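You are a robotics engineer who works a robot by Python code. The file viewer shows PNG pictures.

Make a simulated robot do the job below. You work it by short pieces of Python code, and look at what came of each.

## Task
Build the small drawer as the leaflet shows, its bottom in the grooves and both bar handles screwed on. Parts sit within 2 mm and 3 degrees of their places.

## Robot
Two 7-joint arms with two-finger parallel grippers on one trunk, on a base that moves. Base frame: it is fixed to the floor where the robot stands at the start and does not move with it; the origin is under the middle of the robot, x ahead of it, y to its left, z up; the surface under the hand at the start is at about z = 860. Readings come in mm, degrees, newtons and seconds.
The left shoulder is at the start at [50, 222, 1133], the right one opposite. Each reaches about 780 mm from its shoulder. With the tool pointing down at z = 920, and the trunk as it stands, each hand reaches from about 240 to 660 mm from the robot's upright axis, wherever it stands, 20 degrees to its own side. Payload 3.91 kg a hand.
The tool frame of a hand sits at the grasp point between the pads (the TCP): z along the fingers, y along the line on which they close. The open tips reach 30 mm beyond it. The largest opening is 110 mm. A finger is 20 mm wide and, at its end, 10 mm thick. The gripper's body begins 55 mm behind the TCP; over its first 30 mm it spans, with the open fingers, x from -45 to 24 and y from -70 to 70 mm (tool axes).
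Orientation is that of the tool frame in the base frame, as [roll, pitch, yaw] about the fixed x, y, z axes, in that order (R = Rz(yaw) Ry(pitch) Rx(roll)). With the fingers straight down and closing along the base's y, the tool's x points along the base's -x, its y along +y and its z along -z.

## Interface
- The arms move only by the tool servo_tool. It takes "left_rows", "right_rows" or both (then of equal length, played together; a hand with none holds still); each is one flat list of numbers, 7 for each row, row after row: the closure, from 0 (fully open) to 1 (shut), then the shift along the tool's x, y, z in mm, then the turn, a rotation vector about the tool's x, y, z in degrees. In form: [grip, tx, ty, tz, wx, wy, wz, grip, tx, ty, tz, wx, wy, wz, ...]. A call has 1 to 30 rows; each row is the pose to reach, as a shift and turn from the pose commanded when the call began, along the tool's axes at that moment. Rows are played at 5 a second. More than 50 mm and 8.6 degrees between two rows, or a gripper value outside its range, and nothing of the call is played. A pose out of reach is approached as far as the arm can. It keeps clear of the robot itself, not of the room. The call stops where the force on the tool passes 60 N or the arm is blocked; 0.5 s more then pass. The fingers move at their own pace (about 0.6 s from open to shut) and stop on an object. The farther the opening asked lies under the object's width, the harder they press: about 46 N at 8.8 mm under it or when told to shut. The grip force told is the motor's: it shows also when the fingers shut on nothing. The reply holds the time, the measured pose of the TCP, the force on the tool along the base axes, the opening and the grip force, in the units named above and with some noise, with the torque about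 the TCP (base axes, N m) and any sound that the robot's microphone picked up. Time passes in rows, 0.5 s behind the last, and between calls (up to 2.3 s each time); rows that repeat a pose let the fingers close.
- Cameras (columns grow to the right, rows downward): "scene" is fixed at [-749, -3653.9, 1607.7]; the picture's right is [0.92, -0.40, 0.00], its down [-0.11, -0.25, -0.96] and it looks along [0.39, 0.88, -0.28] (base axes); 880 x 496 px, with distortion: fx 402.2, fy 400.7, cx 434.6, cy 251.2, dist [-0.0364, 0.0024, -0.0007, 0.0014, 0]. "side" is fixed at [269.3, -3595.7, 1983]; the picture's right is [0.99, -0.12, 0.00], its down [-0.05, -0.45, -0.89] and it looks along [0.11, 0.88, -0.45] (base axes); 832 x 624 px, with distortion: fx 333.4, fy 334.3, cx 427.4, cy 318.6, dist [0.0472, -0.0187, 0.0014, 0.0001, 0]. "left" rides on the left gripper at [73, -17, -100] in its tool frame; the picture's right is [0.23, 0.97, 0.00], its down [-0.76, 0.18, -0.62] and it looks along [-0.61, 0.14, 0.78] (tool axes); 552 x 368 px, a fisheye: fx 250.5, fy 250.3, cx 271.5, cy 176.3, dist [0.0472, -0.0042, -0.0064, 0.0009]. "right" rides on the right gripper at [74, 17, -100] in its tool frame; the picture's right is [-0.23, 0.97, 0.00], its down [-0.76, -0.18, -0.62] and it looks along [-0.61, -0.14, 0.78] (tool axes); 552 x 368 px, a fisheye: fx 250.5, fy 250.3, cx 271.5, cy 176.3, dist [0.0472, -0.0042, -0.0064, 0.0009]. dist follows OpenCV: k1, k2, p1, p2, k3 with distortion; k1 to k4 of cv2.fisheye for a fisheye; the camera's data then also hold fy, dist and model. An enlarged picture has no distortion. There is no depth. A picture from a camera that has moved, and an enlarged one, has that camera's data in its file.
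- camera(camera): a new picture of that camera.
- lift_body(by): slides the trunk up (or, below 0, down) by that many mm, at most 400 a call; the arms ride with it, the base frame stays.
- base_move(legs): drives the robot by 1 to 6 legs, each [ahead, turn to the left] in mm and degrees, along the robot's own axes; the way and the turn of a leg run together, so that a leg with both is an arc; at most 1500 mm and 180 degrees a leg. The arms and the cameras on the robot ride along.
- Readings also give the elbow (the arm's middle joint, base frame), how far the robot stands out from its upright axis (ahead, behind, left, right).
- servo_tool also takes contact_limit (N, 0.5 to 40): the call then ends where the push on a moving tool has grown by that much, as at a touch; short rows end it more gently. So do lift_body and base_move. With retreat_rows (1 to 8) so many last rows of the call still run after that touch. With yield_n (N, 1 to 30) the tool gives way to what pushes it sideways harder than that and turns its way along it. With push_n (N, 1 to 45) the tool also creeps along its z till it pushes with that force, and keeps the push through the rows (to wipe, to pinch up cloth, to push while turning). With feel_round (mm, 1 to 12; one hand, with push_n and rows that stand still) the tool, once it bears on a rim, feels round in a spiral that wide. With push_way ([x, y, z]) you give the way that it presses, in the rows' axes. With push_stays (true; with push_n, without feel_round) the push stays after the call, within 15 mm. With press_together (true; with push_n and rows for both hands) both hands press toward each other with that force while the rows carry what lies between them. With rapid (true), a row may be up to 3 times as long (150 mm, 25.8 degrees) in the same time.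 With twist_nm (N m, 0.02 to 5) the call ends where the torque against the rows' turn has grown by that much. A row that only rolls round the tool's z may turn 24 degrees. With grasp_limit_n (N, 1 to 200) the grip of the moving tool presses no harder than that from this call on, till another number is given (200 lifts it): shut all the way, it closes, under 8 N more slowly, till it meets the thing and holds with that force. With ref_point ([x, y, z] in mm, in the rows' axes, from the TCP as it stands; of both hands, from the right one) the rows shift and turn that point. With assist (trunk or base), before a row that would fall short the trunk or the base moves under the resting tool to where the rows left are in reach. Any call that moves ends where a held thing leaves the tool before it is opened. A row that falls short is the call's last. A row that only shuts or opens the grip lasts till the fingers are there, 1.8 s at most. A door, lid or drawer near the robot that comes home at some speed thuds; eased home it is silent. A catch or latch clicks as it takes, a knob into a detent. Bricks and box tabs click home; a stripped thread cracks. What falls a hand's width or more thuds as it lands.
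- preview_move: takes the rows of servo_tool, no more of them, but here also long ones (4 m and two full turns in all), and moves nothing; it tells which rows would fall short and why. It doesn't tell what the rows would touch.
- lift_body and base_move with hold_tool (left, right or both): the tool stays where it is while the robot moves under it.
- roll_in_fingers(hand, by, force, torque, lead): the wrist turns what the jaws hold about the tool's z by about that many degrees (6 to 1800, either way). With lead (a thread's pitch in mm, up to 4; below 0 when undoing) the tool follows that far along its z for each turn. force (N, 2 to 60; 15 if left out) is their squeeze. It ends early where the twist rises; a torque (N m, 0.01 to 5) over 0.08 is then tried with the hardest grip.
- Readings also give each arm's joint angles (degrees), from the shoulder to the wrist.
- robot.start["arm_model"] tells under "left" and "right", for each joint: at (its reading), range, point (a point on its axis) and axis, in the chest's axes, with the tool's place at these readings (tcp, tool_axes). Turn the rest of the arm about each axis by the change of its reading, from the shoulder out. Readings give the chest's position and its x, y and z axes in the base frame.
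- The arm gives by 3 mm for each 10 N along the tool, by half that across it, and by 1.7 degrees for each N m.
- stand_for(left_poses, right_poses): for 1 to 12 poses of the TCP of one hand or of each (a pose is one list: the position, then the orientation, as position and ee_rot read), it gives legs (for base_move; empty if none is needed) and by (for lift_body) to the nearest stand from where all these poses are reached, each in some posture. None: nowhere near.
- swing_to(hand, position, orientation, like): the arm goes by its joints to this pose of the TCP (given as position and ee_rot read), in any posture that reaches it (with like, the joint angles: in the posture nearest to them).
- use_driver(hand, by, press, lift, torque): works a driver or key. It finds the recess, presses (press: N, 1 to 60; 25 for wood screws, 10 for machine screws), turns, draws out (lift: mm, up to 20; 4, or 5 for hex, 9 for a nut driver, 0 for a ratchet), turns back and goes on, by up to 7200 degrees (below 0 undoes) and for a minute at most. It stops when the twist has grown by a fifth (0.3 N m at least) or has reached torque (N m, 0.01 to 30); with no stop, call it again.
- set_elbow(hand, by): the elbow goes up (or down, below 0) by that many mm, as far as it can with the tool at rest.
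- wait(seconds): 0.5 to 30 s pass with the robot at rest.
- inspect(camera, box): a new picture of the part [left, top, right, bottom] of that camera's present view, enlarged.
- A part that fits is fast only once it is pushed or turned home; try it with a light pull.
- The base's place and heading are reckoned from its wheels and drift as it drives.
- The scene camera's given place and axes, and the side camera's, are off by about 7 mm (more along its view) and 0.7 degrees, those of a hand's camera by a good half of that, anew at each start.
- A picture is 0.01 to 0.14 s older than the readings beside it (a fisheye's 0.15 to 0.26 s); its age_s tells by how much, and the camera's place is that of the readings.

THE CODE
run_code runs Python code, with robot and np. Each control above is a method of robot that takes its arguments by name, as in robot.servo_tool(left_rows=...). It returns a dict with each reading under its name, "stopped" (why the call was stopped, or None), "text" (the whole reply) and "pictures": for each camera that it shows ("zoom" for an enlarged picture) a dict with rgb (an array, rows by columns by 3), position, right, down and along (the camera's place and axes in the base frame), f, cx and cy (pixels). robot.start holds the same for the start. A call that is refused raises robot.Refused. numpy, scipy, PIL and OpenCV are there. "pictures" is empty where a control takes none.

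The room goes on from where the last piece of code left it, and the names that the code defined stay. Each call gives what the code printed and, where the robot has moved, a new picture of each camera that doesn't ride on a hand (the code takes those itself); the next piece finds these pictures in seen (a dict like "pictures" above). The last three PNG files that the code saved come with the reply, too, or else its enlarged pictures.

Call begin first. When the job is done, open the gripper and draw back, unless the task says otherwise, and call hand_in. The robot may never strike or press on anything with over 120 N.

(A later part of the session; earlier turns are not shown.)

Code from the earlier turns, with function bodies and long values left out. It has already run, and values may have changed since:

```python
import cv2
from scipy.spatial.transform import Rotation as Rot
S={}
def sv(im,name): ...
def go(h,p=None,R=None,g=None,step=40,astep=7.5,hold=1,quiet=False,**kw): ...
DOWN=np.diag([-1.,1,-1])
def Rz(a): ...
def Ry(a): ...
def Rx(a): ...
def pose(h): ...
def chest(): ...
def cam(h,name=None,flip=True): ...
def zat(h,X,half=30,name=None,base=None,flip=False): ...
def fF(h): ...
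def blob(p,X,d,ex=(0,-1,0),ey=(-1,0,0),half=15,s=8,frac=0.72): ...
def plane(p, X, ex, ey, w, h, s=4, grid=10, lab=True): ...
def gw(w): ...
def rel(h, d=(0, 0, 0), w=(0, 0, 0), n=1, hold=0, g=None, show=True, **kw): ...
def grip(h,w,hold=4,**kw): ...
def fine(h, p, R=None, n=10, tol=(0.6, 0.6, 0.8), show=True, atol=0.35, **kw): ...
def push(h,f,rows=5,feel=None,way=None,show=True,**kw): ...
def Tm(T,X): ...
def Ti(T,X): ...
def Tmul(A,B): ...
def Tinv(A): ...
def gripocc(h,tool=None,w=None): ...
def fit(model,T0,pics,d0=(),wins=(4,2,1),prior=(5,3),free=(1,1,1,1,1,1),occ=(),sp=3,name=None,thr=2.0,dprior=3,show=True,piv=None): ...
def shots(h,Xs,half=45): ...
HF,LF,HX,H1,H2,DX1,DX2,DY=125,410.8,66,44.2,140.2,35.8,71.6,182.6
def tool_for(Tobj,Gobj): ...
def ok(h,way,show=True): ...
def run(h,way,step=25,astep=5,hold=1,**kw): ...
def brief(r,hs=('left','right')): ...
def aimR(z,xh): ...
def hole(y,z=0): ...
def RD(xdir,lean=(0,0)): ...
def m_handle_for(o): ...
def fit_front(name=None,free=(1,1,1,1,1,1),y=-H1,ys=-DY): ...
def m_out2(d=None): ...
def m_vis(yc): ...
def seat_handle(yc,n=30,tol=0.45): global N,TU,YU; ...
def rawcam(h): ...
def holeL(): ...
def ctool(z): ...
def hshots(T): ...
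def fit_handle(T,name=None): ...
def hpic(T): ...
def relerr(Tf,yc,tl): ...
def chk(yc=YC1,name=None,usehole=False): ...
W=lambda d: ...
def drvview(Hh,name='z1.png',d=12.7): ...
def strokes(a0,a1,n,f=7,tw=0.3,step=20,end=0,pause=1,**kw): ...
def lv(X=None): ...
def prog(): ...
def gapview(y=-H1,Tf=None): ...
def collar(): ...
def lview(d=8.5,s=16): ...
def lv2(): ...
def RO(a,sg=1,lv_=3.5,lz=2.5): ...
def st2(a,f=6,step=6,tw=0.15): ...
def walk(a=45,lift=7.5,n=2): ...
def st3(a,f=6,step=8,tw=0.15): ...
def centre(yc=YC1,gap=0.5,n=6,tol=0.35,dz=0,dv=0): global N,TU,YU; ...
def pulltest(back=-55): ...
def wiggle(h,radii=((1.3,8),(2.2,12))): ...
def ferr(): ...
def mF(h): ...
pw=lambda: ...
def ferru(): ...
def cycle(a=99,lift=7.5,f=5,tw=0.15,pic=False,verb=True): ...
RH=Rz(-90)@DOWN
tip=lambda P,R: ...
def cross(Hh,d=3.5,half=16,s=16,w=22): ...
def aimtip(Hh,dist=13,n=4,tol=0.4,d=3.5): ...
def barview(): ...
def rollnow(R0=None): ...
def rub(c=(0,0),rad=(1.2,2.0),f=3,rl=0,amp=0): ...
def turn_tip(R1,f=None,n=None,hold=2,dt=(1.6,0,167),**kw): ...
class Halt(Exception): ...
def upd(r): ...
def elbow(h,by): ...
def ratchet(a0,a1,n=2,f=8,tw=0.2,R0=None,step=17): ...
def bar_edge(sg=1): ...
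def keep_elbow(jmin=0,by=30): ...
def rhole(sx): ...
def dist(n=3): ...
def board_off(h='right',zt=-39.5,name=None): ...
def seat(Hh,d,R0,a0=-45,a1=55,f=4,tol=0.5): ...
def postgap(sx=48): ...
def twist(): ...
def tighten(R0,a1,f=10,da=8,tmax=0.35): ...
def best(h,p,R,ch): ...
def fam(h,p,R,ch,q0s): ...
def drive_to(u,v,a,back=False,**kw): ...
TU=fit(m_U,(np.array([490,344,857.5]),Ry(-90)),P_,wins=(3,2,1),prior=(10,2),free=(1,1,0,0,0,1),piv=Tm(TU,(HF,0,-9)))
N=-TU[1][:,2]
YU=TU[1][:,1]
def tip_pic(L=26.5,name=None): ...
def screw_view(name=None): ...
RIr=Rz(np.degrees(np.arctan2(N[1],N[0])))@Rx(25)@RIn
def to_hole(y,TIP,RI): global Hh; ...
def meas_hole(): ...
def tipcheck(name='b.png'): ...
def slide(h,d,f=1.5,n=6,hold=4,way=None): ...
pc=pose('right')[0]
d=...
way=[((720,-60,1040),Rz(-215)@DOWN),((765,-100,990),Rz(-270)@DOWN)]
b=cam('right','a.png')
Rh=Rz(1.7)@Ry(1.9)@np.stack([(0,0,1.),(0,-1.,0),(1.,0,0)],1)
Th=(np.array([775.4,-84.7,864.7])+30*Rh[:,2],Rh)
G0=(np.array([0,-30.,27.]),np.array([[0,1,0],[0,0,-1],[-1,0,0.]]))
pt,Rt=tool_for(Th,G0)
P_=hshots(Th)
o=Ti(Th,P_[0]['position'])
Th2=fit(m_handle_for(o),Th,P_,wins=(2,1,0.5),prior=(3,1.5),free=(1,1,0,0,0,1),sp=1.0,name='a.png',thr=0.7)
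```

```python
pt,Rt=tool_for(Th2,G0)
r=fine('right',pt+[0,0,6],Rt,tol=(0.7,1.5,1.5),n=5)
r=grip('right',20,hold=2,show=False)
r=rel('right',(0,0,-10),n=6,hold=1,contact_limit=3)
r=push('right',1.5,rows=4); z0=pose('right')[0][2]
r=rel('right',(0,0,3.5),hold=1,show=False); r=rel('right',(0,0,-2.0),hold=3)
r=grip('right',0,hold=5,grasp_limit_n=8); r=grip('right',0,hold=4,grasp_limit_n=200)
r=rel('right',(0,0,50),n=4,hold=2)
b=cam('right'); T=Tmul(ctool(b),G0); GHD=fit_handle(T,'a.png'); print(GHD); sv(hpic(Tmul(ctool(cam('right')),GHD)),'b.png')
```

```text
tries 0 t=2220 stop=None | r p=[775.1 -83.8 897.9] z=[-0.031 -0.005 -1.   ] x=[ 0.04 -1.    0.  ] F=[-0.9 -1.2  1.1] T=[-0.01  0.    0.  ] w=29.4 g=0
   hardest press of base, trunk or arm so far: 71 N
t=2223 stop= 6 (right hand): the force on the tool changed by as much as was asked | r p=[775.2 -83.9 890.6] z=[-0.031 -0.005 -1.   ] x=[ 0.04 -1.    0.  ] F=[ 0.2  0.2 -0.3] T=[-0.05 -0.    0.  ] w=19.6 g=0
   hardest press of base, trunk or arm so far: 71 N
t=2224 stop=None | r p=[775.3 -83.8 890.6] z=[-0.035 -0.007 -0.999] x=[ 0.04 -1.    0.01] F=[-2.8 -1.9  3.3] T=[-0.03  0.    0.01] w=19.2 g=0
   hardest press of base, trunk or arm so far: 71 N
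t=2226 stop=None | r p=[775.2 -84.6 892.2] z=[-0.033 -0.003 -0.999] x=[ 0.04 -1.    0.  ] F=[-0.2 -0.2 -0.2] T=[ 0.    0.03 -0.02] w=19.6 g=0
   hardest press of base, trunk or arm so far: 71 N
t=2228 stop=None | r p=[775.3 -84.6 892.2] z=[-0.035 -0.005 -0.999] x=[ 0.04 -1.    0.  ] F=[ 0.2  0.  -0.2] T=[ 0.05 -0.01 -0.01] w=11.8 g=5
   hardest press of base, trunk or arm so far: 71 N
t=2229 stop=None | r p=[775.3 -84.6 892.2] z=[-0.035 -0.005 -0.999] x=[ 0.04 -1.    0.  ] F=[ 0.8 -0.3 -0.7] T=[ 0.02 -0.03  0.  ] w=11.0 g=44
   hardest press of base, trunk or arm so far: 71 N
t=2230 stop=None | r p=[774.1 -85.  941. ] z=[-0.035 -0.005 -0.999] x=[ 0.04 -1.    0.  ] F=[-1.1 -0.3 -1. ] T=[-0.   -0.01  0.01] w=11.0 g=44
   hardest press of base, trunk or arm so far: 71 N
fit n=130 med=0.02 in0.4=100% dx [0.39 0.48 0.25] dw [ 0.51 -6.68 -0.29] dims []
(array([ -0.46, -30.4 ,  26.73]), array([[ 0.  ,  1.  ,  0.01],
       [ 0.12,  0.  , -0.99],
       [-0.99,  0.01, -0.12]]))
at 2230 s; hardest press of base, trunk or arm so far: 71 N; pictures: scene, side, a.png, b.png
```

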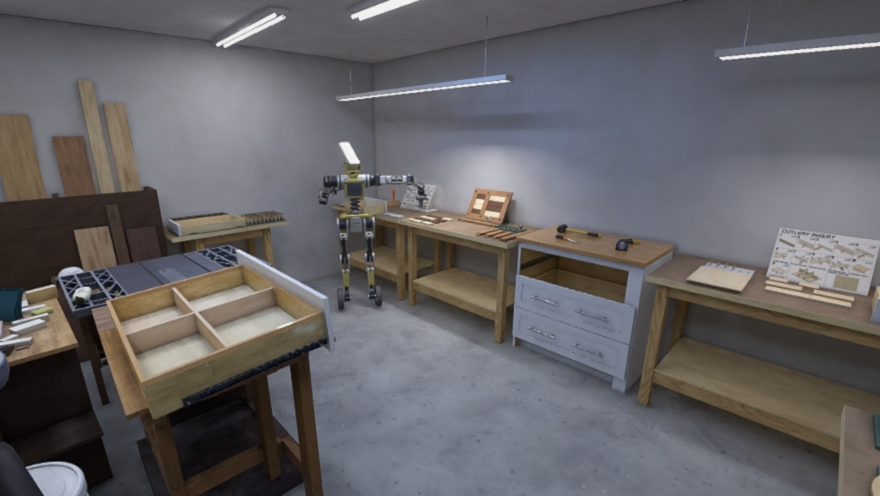

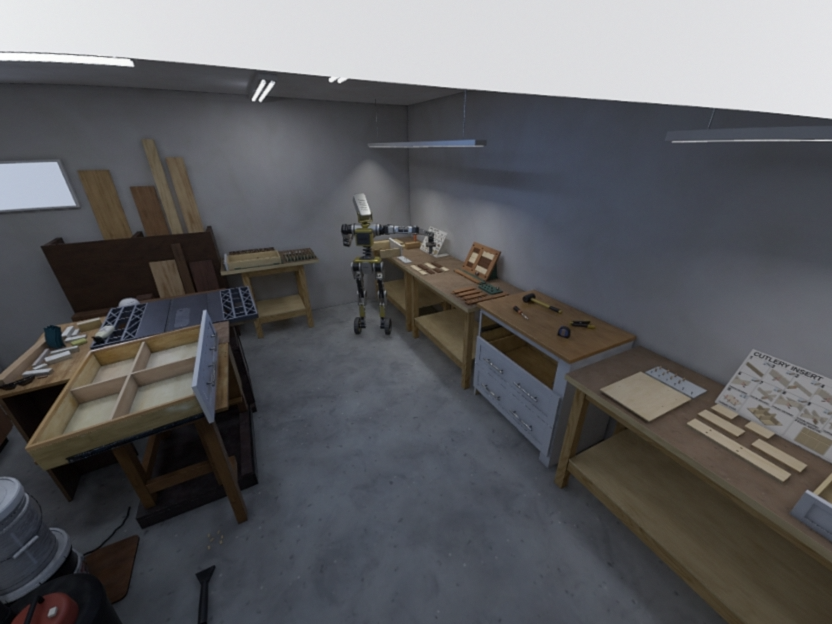

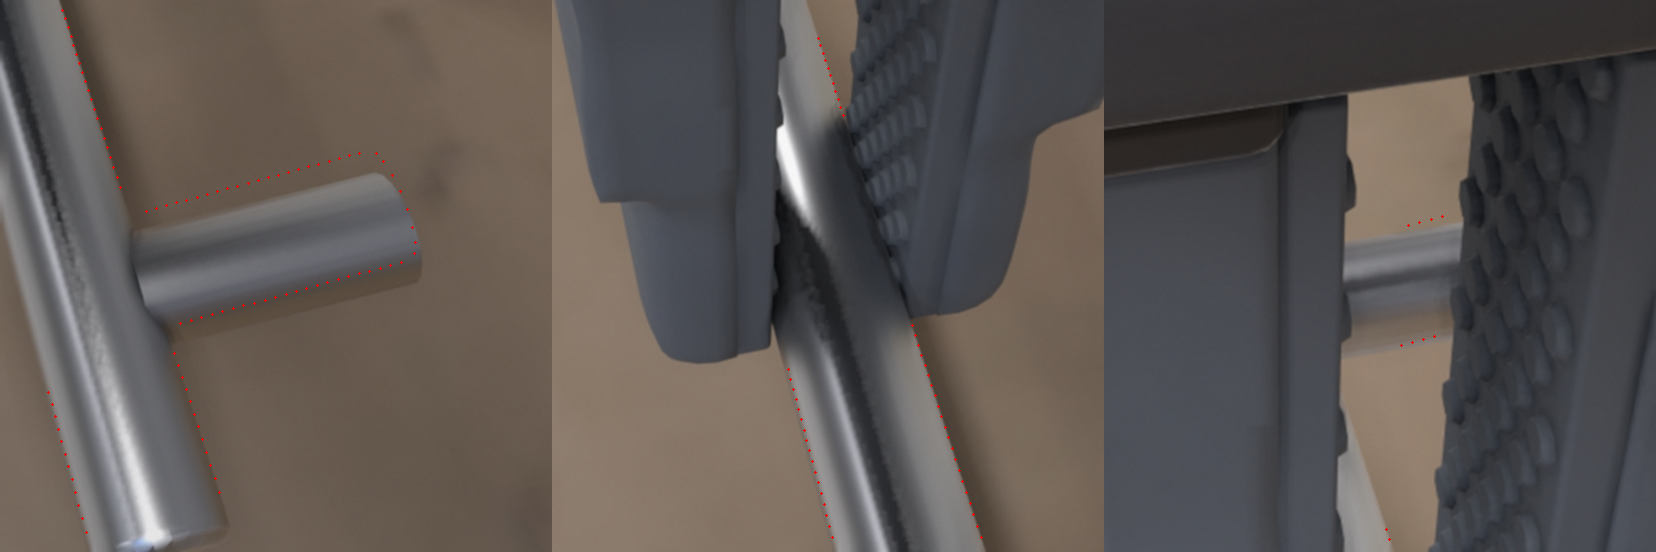

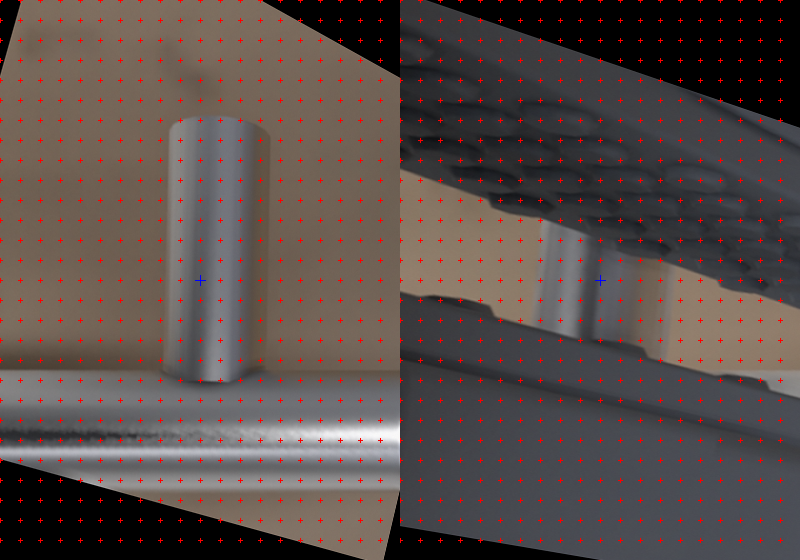

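```python
for k in range(2):
    b=cam('right'); T=Tmul(ctool(b),(G0[0]+[1.4,0,0],G0[1])) if k==0 else Tmul(ctool(b),GHD); GHD=fit_handle(T,'a.png'); print(np.round(GHD[0],2),np.round(GHD[1],3).tolist())
sv(hpic(Tmul(ctool(cam('right')),GHD)),'b.png')
```

```text
fit n=169 med=0.04 in0.4=99% dx [ 0.34  0.2  -0.05] dw [ 1.59 -5.34 -0.13] dims []
[  1.21 -30.35  27.04] [[0.024, 1.0, 0.003], [0.094, 0.0, -0.996], [-0.995, 0.024, -0.094]]
fit n=171 med=0.05 in0.4=99% dx [-0.    0.04 -0.03] dw [ 0.04 -0.1  -0.01] dims []
[  1.18 -30.35  27.07] [[0.025, 1.0, 0.003], [0.096, 0.0, -0.995], [-0.995, 0.025, -0.096]]
at 2230 s; hardest press of base, trunk or arm so far: 71 N; pictures: a.png, b.png
```

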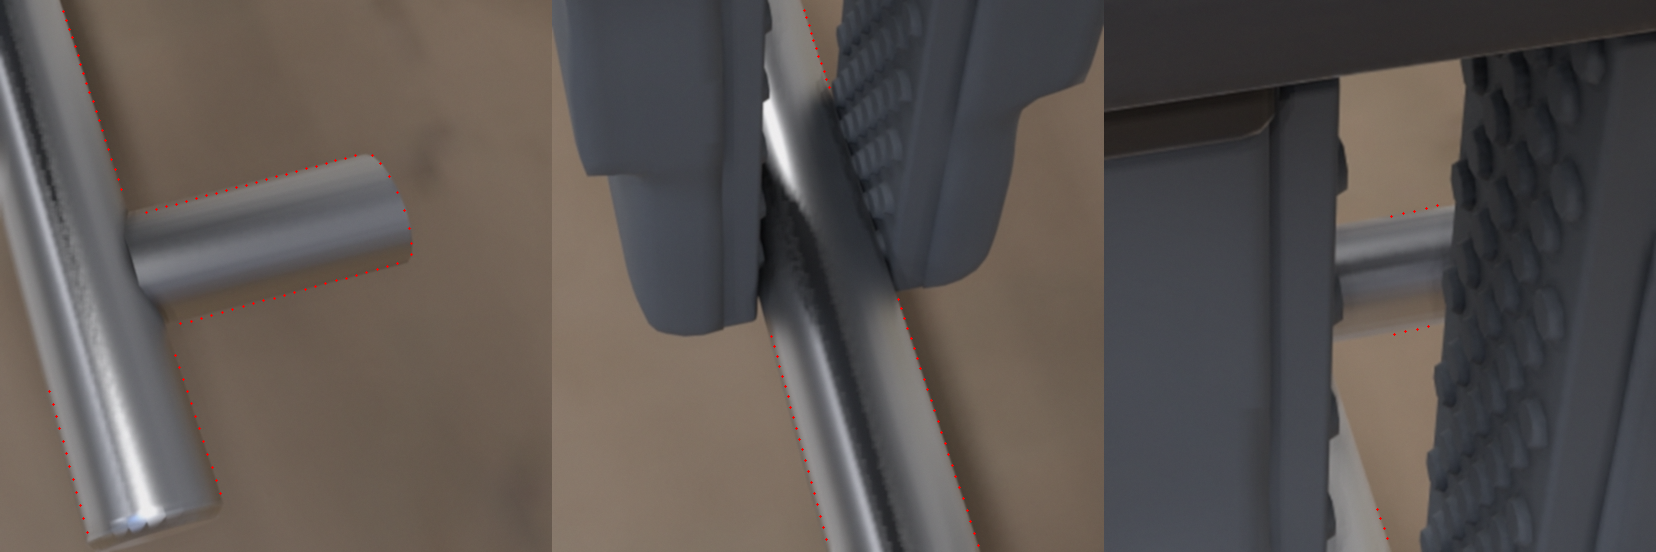

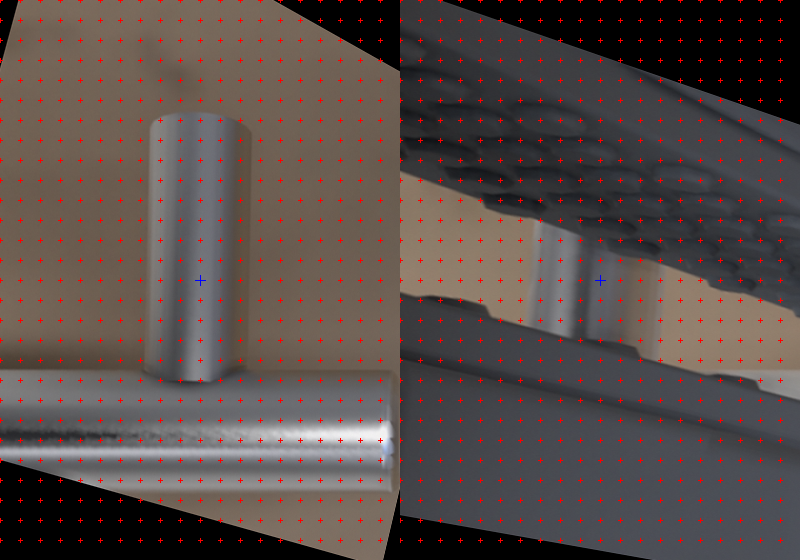

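```python
way=[((740,-70,1030),Rz(-255)@DOWN),((700,0,1060),Rz(-190)@DOWN)]
if ok('right',way): run('right',way,hold=0)
way=[((600,150,1085),Rz(-130)@DOWN),((500,330,1085),Rz(-80)@DOWN),((440,400,1060),Rz(-45)@DOWN)]
if ok('right',way): run('right',way,hold=3)
b=cam('left'); T=Tmul(ctool(cam('right')),GHD)
z1=zat('left',Tm(T,(0,48,-15)),22,base=b); z2=zat('left',Tm(T,(0,-48,-15)),18,base=b)
print(Ti(T,b['position']))
sv(np.hstack([plane(z1,Tm(T,(0,48,-15)),T[1][:,2],-T[1][:,0],56,36,14,2),plane(z2,Tm(T,(0,-48,-15)),T[1][:,2],-T[1][:,0],56,36,14,2)]),'a.png'); sv(b['rgb'],'b.png')
```

```text
every row is in reach
t=2236 stop=None | r p=[ 698.9    0.5 1059.7] z=[ 0.001  0.005 -1.   ] x=[ 0.98 -0.18  0.  ] F=[ 0.4  0.4 -1.6] T=[ 0.01 -0.03 -0.02] w=11.0 g=43
   hardest press of base, trunk or arm so far: 71 N
[81.5, 100.2, -77.6, 93.4, -88.1, 93.7, 65.9]
every row is in reach
t=2245 stop=None | r p=[ 441.5  400.2 1057.9] z=[ 0.001 -0.001 -1.   ] x=[-0.71  0.71 -0.  ] F=[ 0.5  1.2 -1.2] T=[-0.   -0.01 -0.01] w=11.0 g=44
   hardest press of base, trunk or arm so far: 71 N
[87.1, 28.5, -80.1, 74.6, -94.8, 97.5, -27.3]
[ 53.04 374.63 -12.3 ]
at 2245 s; hardest press of base, trunk or arm so far: 71 N; pictures: scene, side, a.png, b.png
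```

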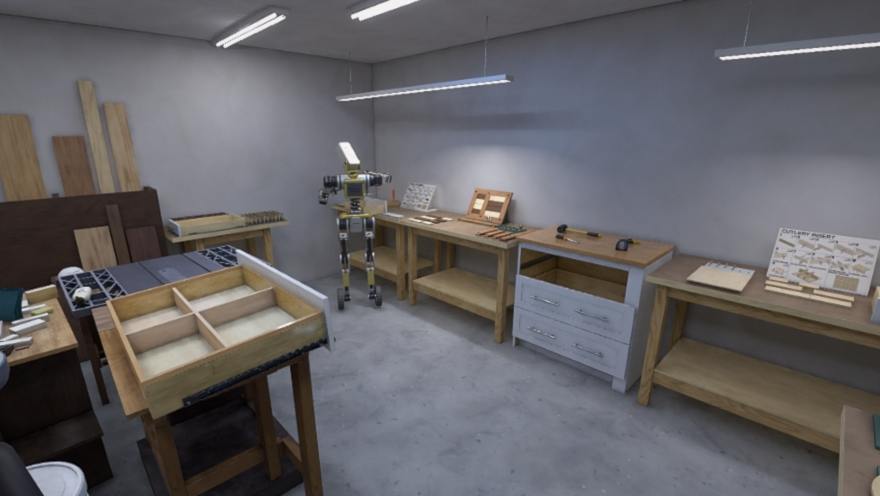

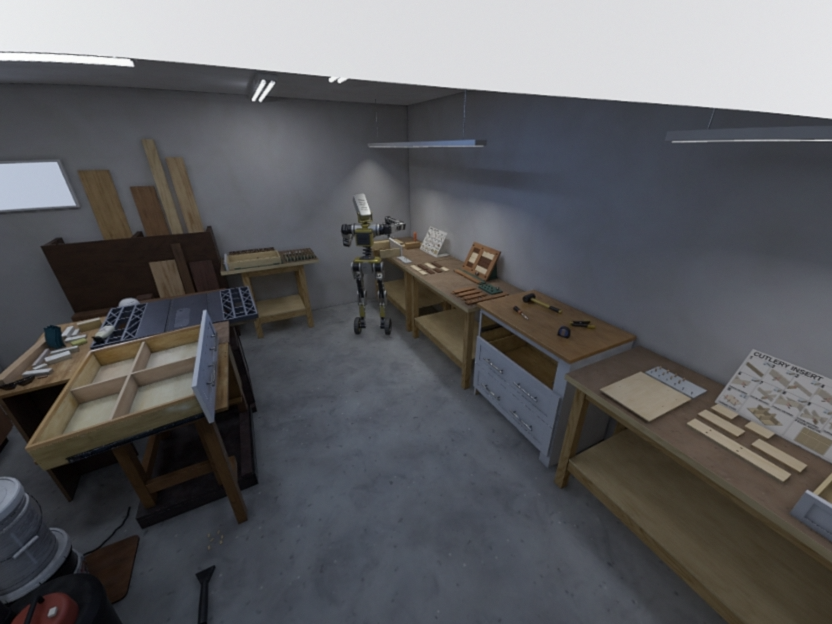

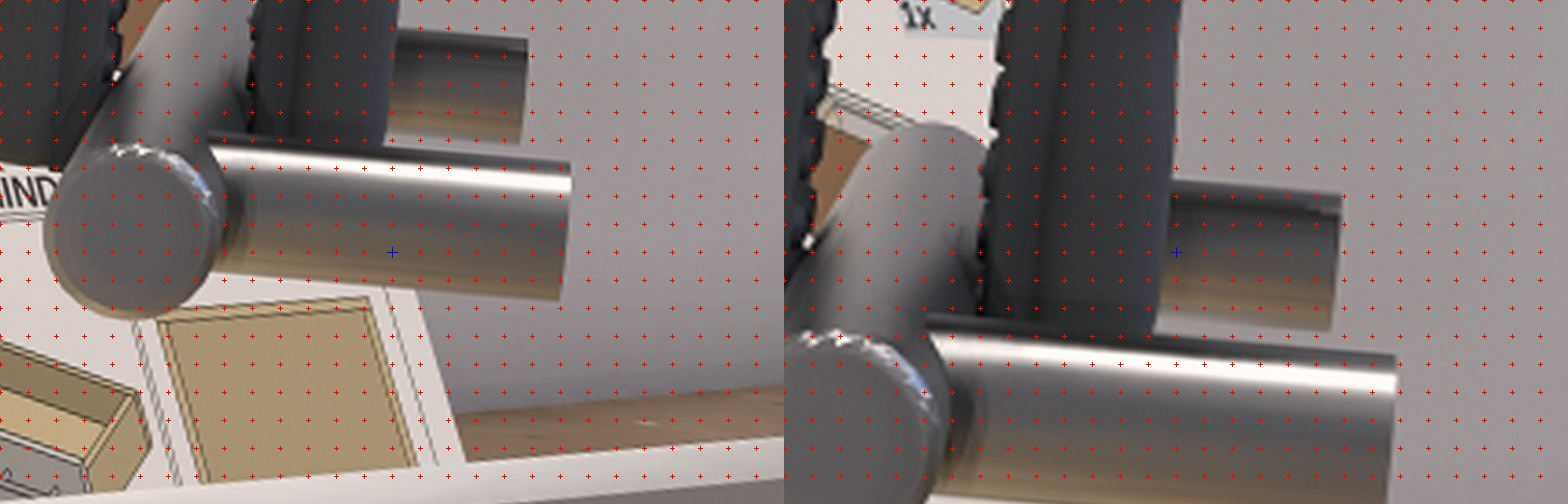

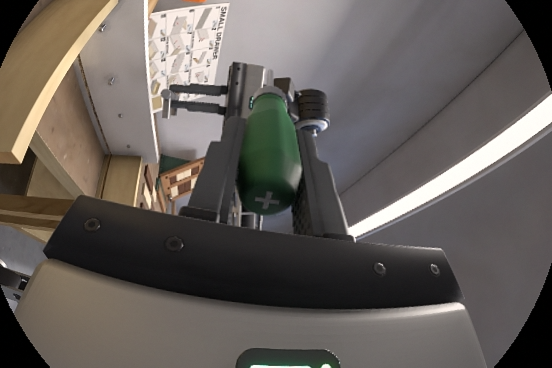

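```python
Rg=G0[1]@Rot.from_rotvec([0,0,0]).as_matrix()
Rg=aimR((0.003,-1,-0.010),(0,0,-1)); print(Rg)
YC2=92.2
way=[((520,430,1065),RH),((575,437,1060),RH),((572,437,965),RH)]
if ok('right',way): run('right',way,hold=3)
def fit_handle_t(G_,name=None):
    b=cam('right'); T=Tmul(ctool(b),G_); P_=hshots(T); o=Ti(T,P_[0]['position']); tl=ctool(P_[0]); T=Tmul(tl,G_)
    for z in P_: z['occ']=[(tl,(-12,3.5,-60),(12,26,33)),(tl,(-12,-26,-60),(12,-5.5,33)),gripocc('right',tl)[2]]
    T2=fit(m_handle_for(o),T,P_,wins=(0.8,0.5,0.35),prior=(2.0,0.7),free=(1,1,1,0,0,0),sp=1.0,name=name,thr=0.7); return Tmul(Tinv(tl),T2)
GHD=(np.array([1.2,-30.3,27.2]),Rg)
for k in range(2): GHD=fit_handle_t(GHD,'a.png'); print(GHD[0])
b=cam('right','b.png')
```

```text
[[-0.    1.    0.  ]
 [ 0.01  0.   -1.  ]
 [-1.   -0.   -0.01]]
every row is in reach
t=2251 stop=None | r p=[573.3 438.4 965.5] z=[-0. -0. -1.] x=[-0.  1.  0.] F=[ 0.6 -0.3 -1.1] T=[-0.01  0.    0.01] w=11.0 g=44
   hardest press of base, trunk or arm so far: 71 N
[82.0, 12.6, -81.6, 19.0, -98.8, 84.8, -21.8]
fit n=186 med=0.05 in0.4=98% dx [0.49 0.3  0.25] dw [0. 0. 0.] dims []
[  1.5  -29.8   26.95]
fit n=187 med=0.06 in0.4=98% dx [ 0.01 -0.02  0.02] dw [0. 0. 0.] dims []
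[  1.48 -29.79  26.93]
at 2251 s; hardest press of base, trunk or arm so far: 71 N; pictures: scene, side, a.png, b.png
```

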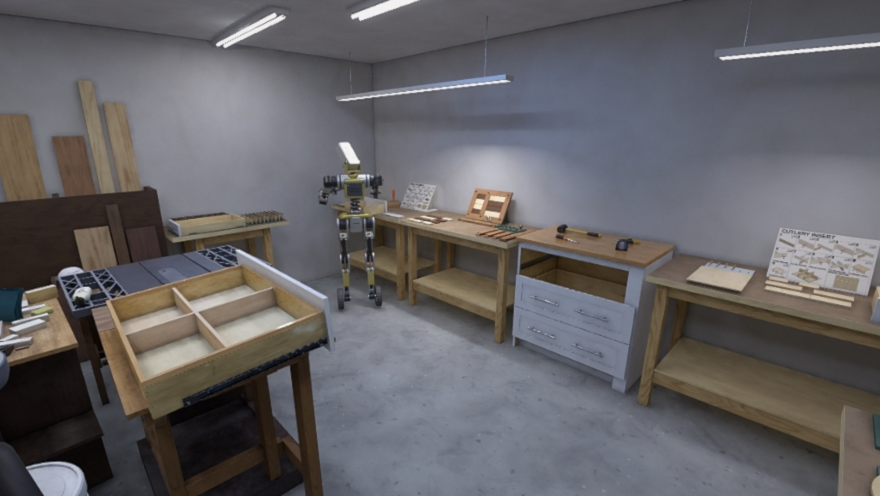

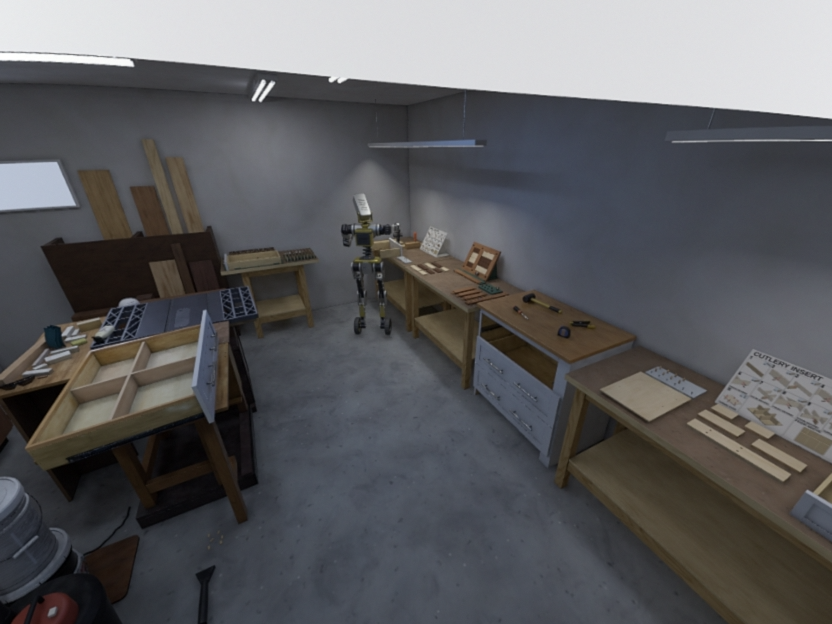

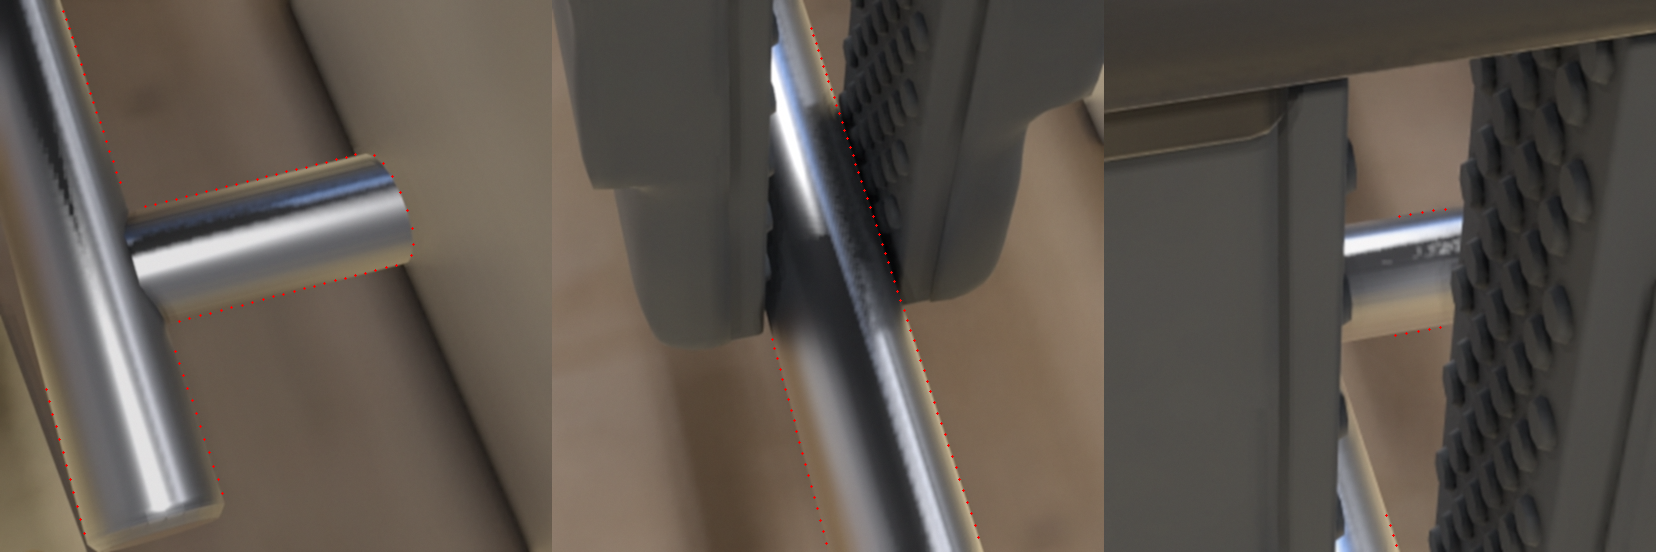

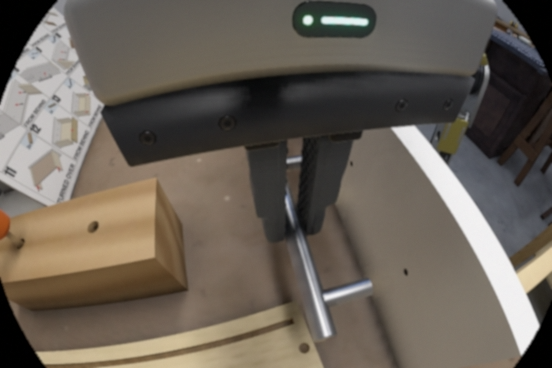

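```python
r=upd(robot.lift_body(by=-75,hold_tool='both')); brief(r); print(S['left_joint angles'],S['right_joint angles'],chest()[0])
def m_face(d=None):
    ux=np.array([1.,0,0]); uz=np.array([0,0,-1.]); A=lambda *a:np.array(a,float)
    return [(A(HF,-60,z),A(HF,175,z),ux,ux) for z in(0,-18)]*2+[(A(0,60,-18),A(0,175,-18),uz,uz)]
def meas2(name=None,far=True):
    P_=shots('right',[hole(H2,-18),hole(H1,-18),Tm(TU,(HF,150,-9)),Tm(TU,(HF,100,-9)),Tm(TU,(0,130,-18))],40); tl=ctool(P_[0])
    Tf=fit(m_face,TU,P_[2:],wins=(4,2,1),prior=(4,0.4),name=name,piv=P_[0]['position'],show=bool(name)); Th=Tmul(tl,GHD); out=[]; ims=[]
    for z,y,s in ((P_[0],H2,48),(P_[1],H1,-48))[:2 if far else 1]:
        X=Tm(Tf,(HX,y,-18)); Y,dd,im=blob(z,X,4.7,Tf[1][:,1],-Tf[1][:,0],half=8,s=12,frac=0.55); ims.append(im)
        if Y is None: out.append(None); continue
        e=Tm(Th,(0,s,0))-Y; out.append(np.array([e@-Tf[1][:,2],e@Tf[1][:,1],e@Tf[1][:,0]])); print('  hole',np.round(Ti(Tf,Y),2),'d %.2f'%dd,'post-hole (gap,v,z)',np.round(out[-1],2))
    w=np.degrees(Rot.from_matrix(Th[1]@Tf[1].T).as_rotvec()); print('  turn',np.round(w,2),'TU',np.round(Tf[0],1)); meas2.im=np.hstack(ims); return out,w,Tf
o,w,Tf=meas2('a.png'); sv(cv2.resize(meas2.im,None,fx=2,fy=2),'b.png')
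```

```text
t=2252 stop=None | l p=[ 224.9  560.5 1109. ] z=[ 0.919 -0.334  0.208] x=[ 0.34  0.94 -0.  ] F=[-0.2 -0.2 -0.5] T=[-0.01  0.04  0.  ] w=26.4 g=46 | r p=[573.7 438.2 966.9] z=[-0.002  0.002 -1.   ] x=[-0.  1.  0.] F=[-1.4  1.1 -1.5] T=[ 0.04 -0.   -0.03] w=11.0 g=44
   hardest press of base, trunk or arm so far: 71 N
[48.5, 14.1, -7.4, 66.7, 113.9, -77.0, -157.5] [89.7, 15.2, -83.0, 24.3, -96.4, 92.5, -19.1] [  53.      0.29 1146.5 ]
fit n=156 med=0.01 in0.4=100% dx [ 1.74 -0.    0.74] dw [-0.3  -0.05 -0.31] dims []
  hole [ 65.85 139.21 -18.  ] d 4.58 post-hole (gap,v,z) [34.13  4.16 15.7 ]
  hole [ 66.11  43.53 -18.  ] d 4.51 post-hole (gap,v,z) [34.7   3.84 14.88]
  turn [0.34 0.7  0.34] TU [489.8 344.2 859. ]
at 2252 s; hardest press of base, trunk or arm so far: 71 N; pictures: scene, side, a.png, b.png
```

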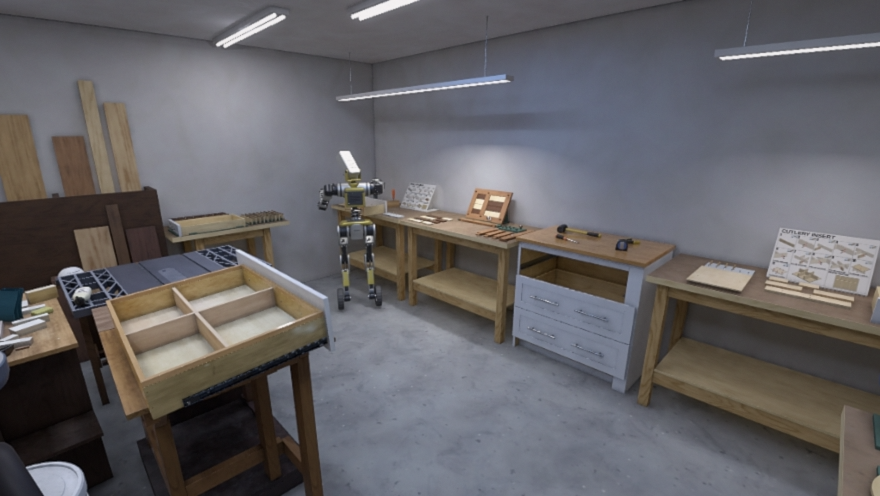

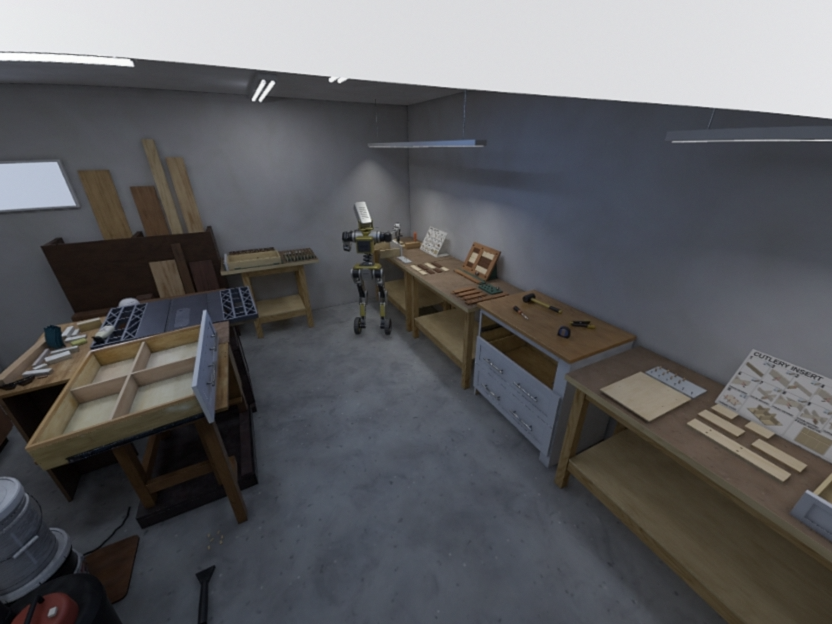

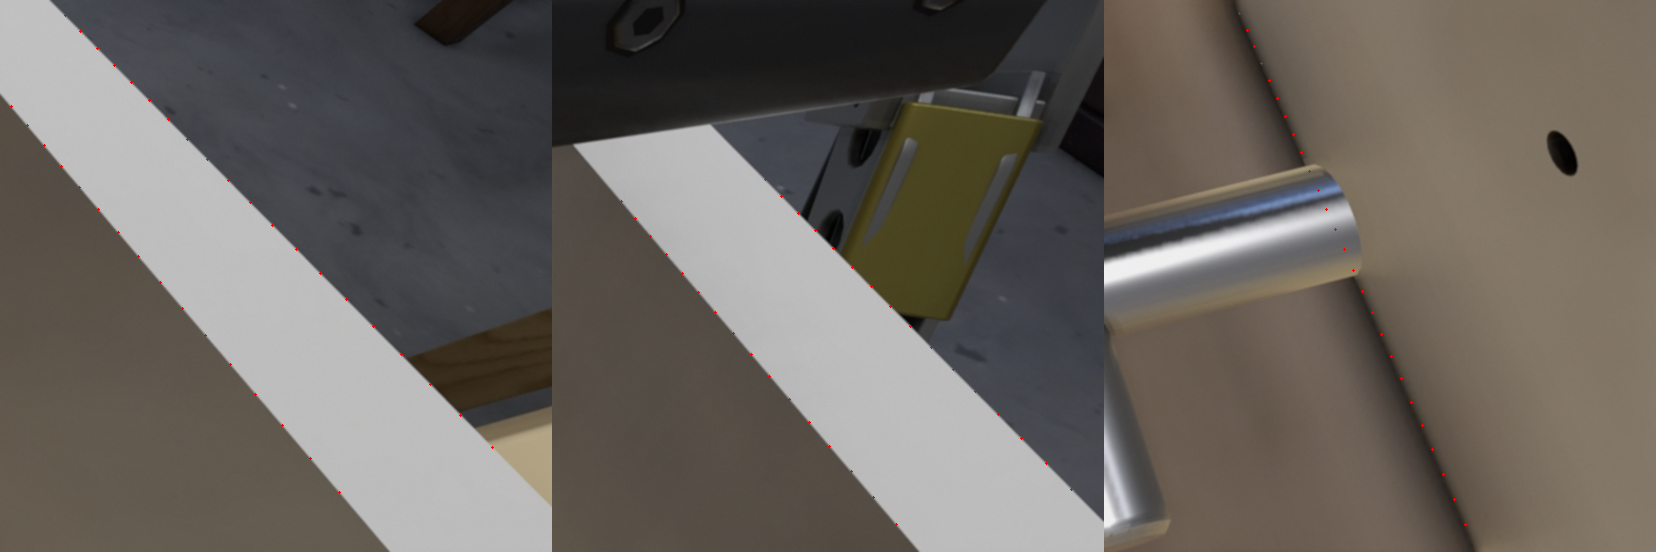

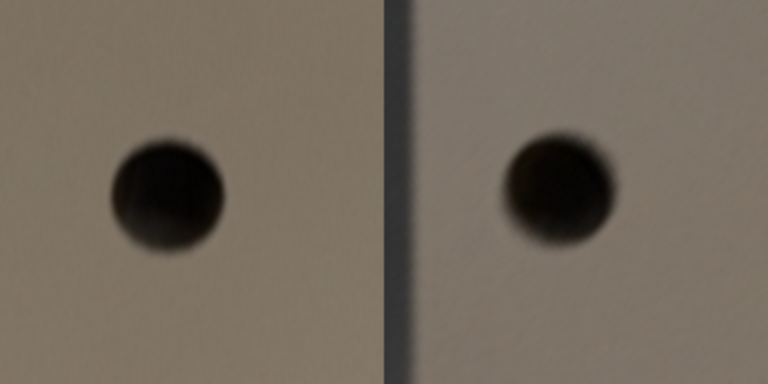

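```python
def upT(Tf,dy=None):
    global TU,N,YU
    TU=Tf; N=-TU[1][:,2]; YU=TU[1][:,1]
def hmove(e,w=(0,0,0),out=2.5):
    rel('right',W((out,0,0)),w,hold=1,show=False,ref_point=[float(x) for x in GHD[0]]); return rel('right',W(np.array(e,float)-[out,0,0]),n=2,hold=3,show=False)
upT((Tf[0]-0.85*Tf[1][:,1],Tf[1]))
hmove((-20,-4,-15.3),(-0.45,-0.7,-0.34))
o,w,Tf=meas2(); upT(Tf); sv(cv2.resize(meas2.im,None,fx=2,fy=2),'a.png')
for i in range(4):
    e=o[0]; hmove((4-e[0],-e[1]*0.8,-(e[2]-w[0]*0.84)*0.8),(-w[0]*(abs(w[0])>0.2),-w[1]*(abs(w[1])>0.4),-w[2]*(abs(w[2])>0.3)))
    o,w,Tf=meas2(far=False); upT(Tf)
    if o[0] is None or (abs(o[0][1])<0.3 and abs(o[0][2]-w[0]*0.84)<0.3 and abs(w[0])<0.25): break
sv(gapview(H2),'b.png')
```

```text
hole [ 65.98 139.67 -18.  ] d 4.62 post-hole (gap,v,z) [13.28 -0.77 -0.73]
  turn [-0.32  0.25 -0.12] TU [489.3 344.  858.6]
  hole [ 65.83 140.17 -18.  ] d 4.94 post-hole (gap,v,z) [4.38 0.46 0.17]
  turn [-0.04 -0.07 -0.06] TU [488.1 343.9 859.5]
  hole [ 65.95 140.94 -18.  ] d 4.81 post-hole (gap,v,z) [ 4.91  0.78 -0.17]
  turn [-0.06 -0.04 -0.01] TU [490.7 343.9 858.2]
  hole [ 65.79 140.43 -18.  ] d 5.02 post-hole (gap,v,z) [ 4.19 -0.22 -0.14]
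  turn [-0.03 -0.07 -0.05] TU [489.8 343.9 858.5]
at 2259 s; hardest press of base, trunk or arm so far: 71 N; pictures: scene, side, a.png, b.png
```

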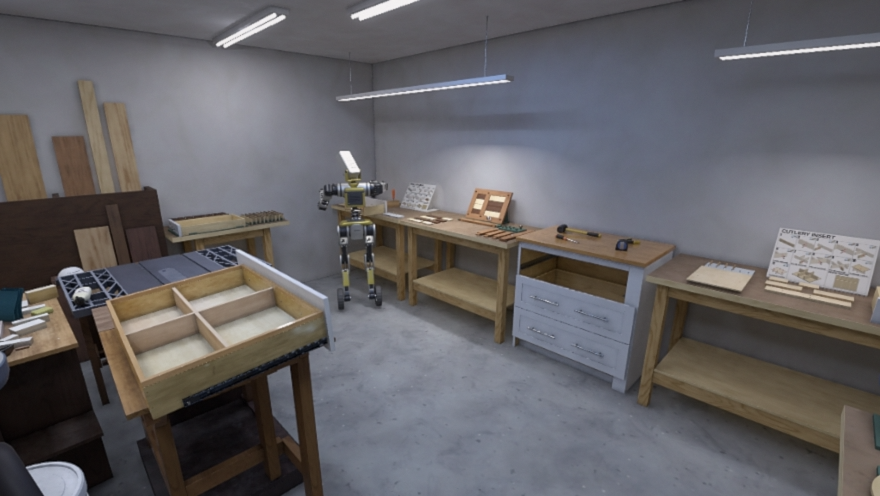

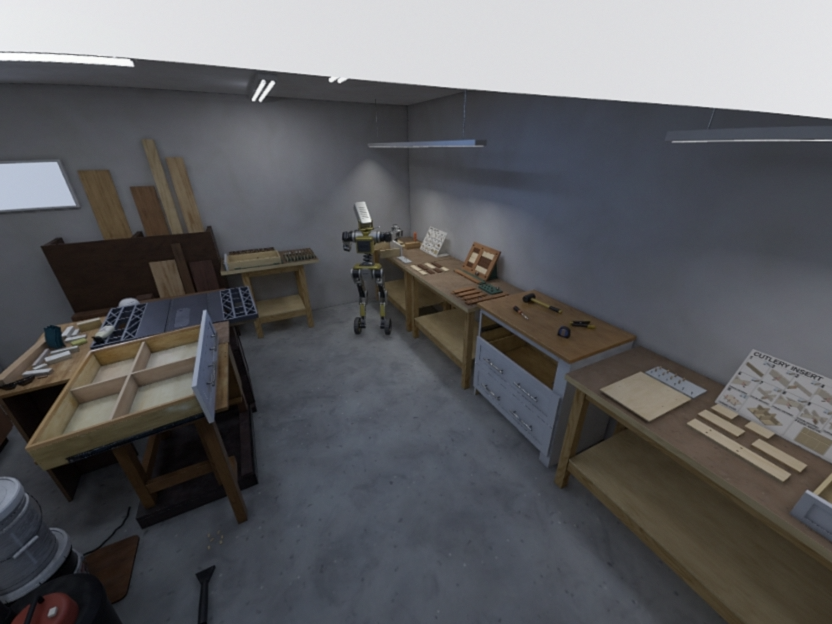

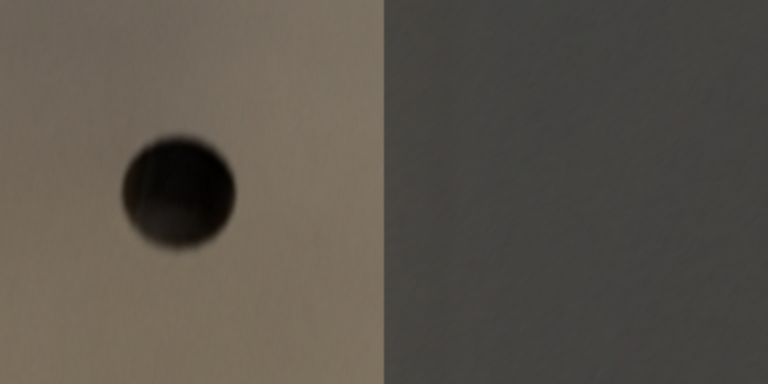

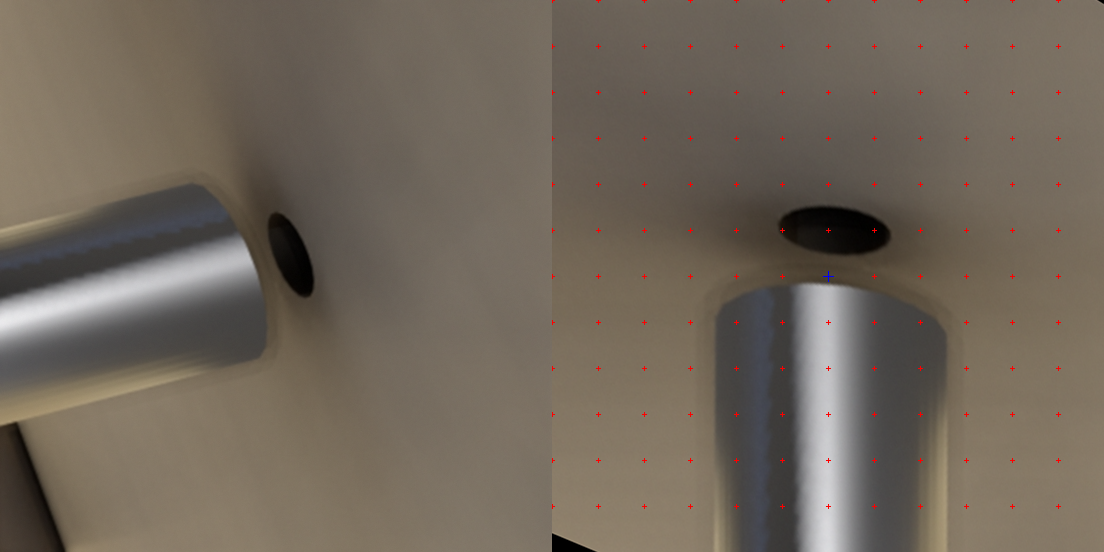

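```python
def hcentre(gap=3.0,n=6,tol=0.3):
    o,w,Tf=meas2(far=False); upT(Tf)
    for i in range(n):
        if o[0] is None: break
        e=o[0]
        if abs(e[1])<tol and abs(e[2]-w[0]*0.84)<tol and abs(w[0])<0.25 and abs(e[0]-gap)<0.7: break
        hmove((gap-e[0],-e[1]*0.6,-(e[2]-w[0]*0.84)*0.6),(-w[0]*(abs(w[0])>0.2),-w[1]*(abs(w[1])>0.4),-w[2]*(abs(w[2])>0.3)))
        o,w,Tf=meas2(far=False); upT(Tf)
    return o
Hh=hole(H2); R7=RO(-35,-1,7,3)
way=[((200,470,1100),RD((0,1,0))@Rz(-25)),((200,458,990),R7),(tip(Hh-N*110,R7),R7),(tip(Hh-N*45,R7),R7)]
if ok('left',way+[(tip(Hh,RO(20,-1,3.5,3)),RO(20,-1,3.5,3))]): run('left',way,hold=1)
o=hcentre(3.2)
e=cross(Hh,13); sv(cross.im,'a.png'); cam('left','b.png',flip=False)
```

```text
every row is in reach
t=2265 stop=None | l p=[282.2 465.6 934.7] z=[ 0.993  0.113 -0.043] x=[-0.12  0.81 -0.57] F=[-0.2  0.1 -1.7] T=[-0.03  0.04  0.  ] w=26.4 g=46
   hardest press of base, trunk or arm so far: 71 N
[17.5, 14.1, -23.6, 97.2, 79.5, -35.5, -110.1]
  hole [ 65.77 140.3  -18.  ] d 5.12 post-hole (gap,v,z) [ 3.97 -0.11 -0.02]
  turn [-0.04 -0.08 -0.01] TU [489.9 344.  858.4]
  hole [ 65.25 140.21 -18.  ] d 6.10 post-hole (gap,v,z) [3.37 0.58 0.77]
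  turn [-0.05 -0.06 -0.04] TU [489.8 344.1 857.1]
  turn [-0.07 -0.07  0.03] TU [490.8 344.  859. ]
cross q=0.78 ang 0  head-tip [31.22 -1.56 -0.63]
at 2268 s; hardest press of base, trunk or arm so far: 71 N; pictures: scene, side, a.png, b.png
```

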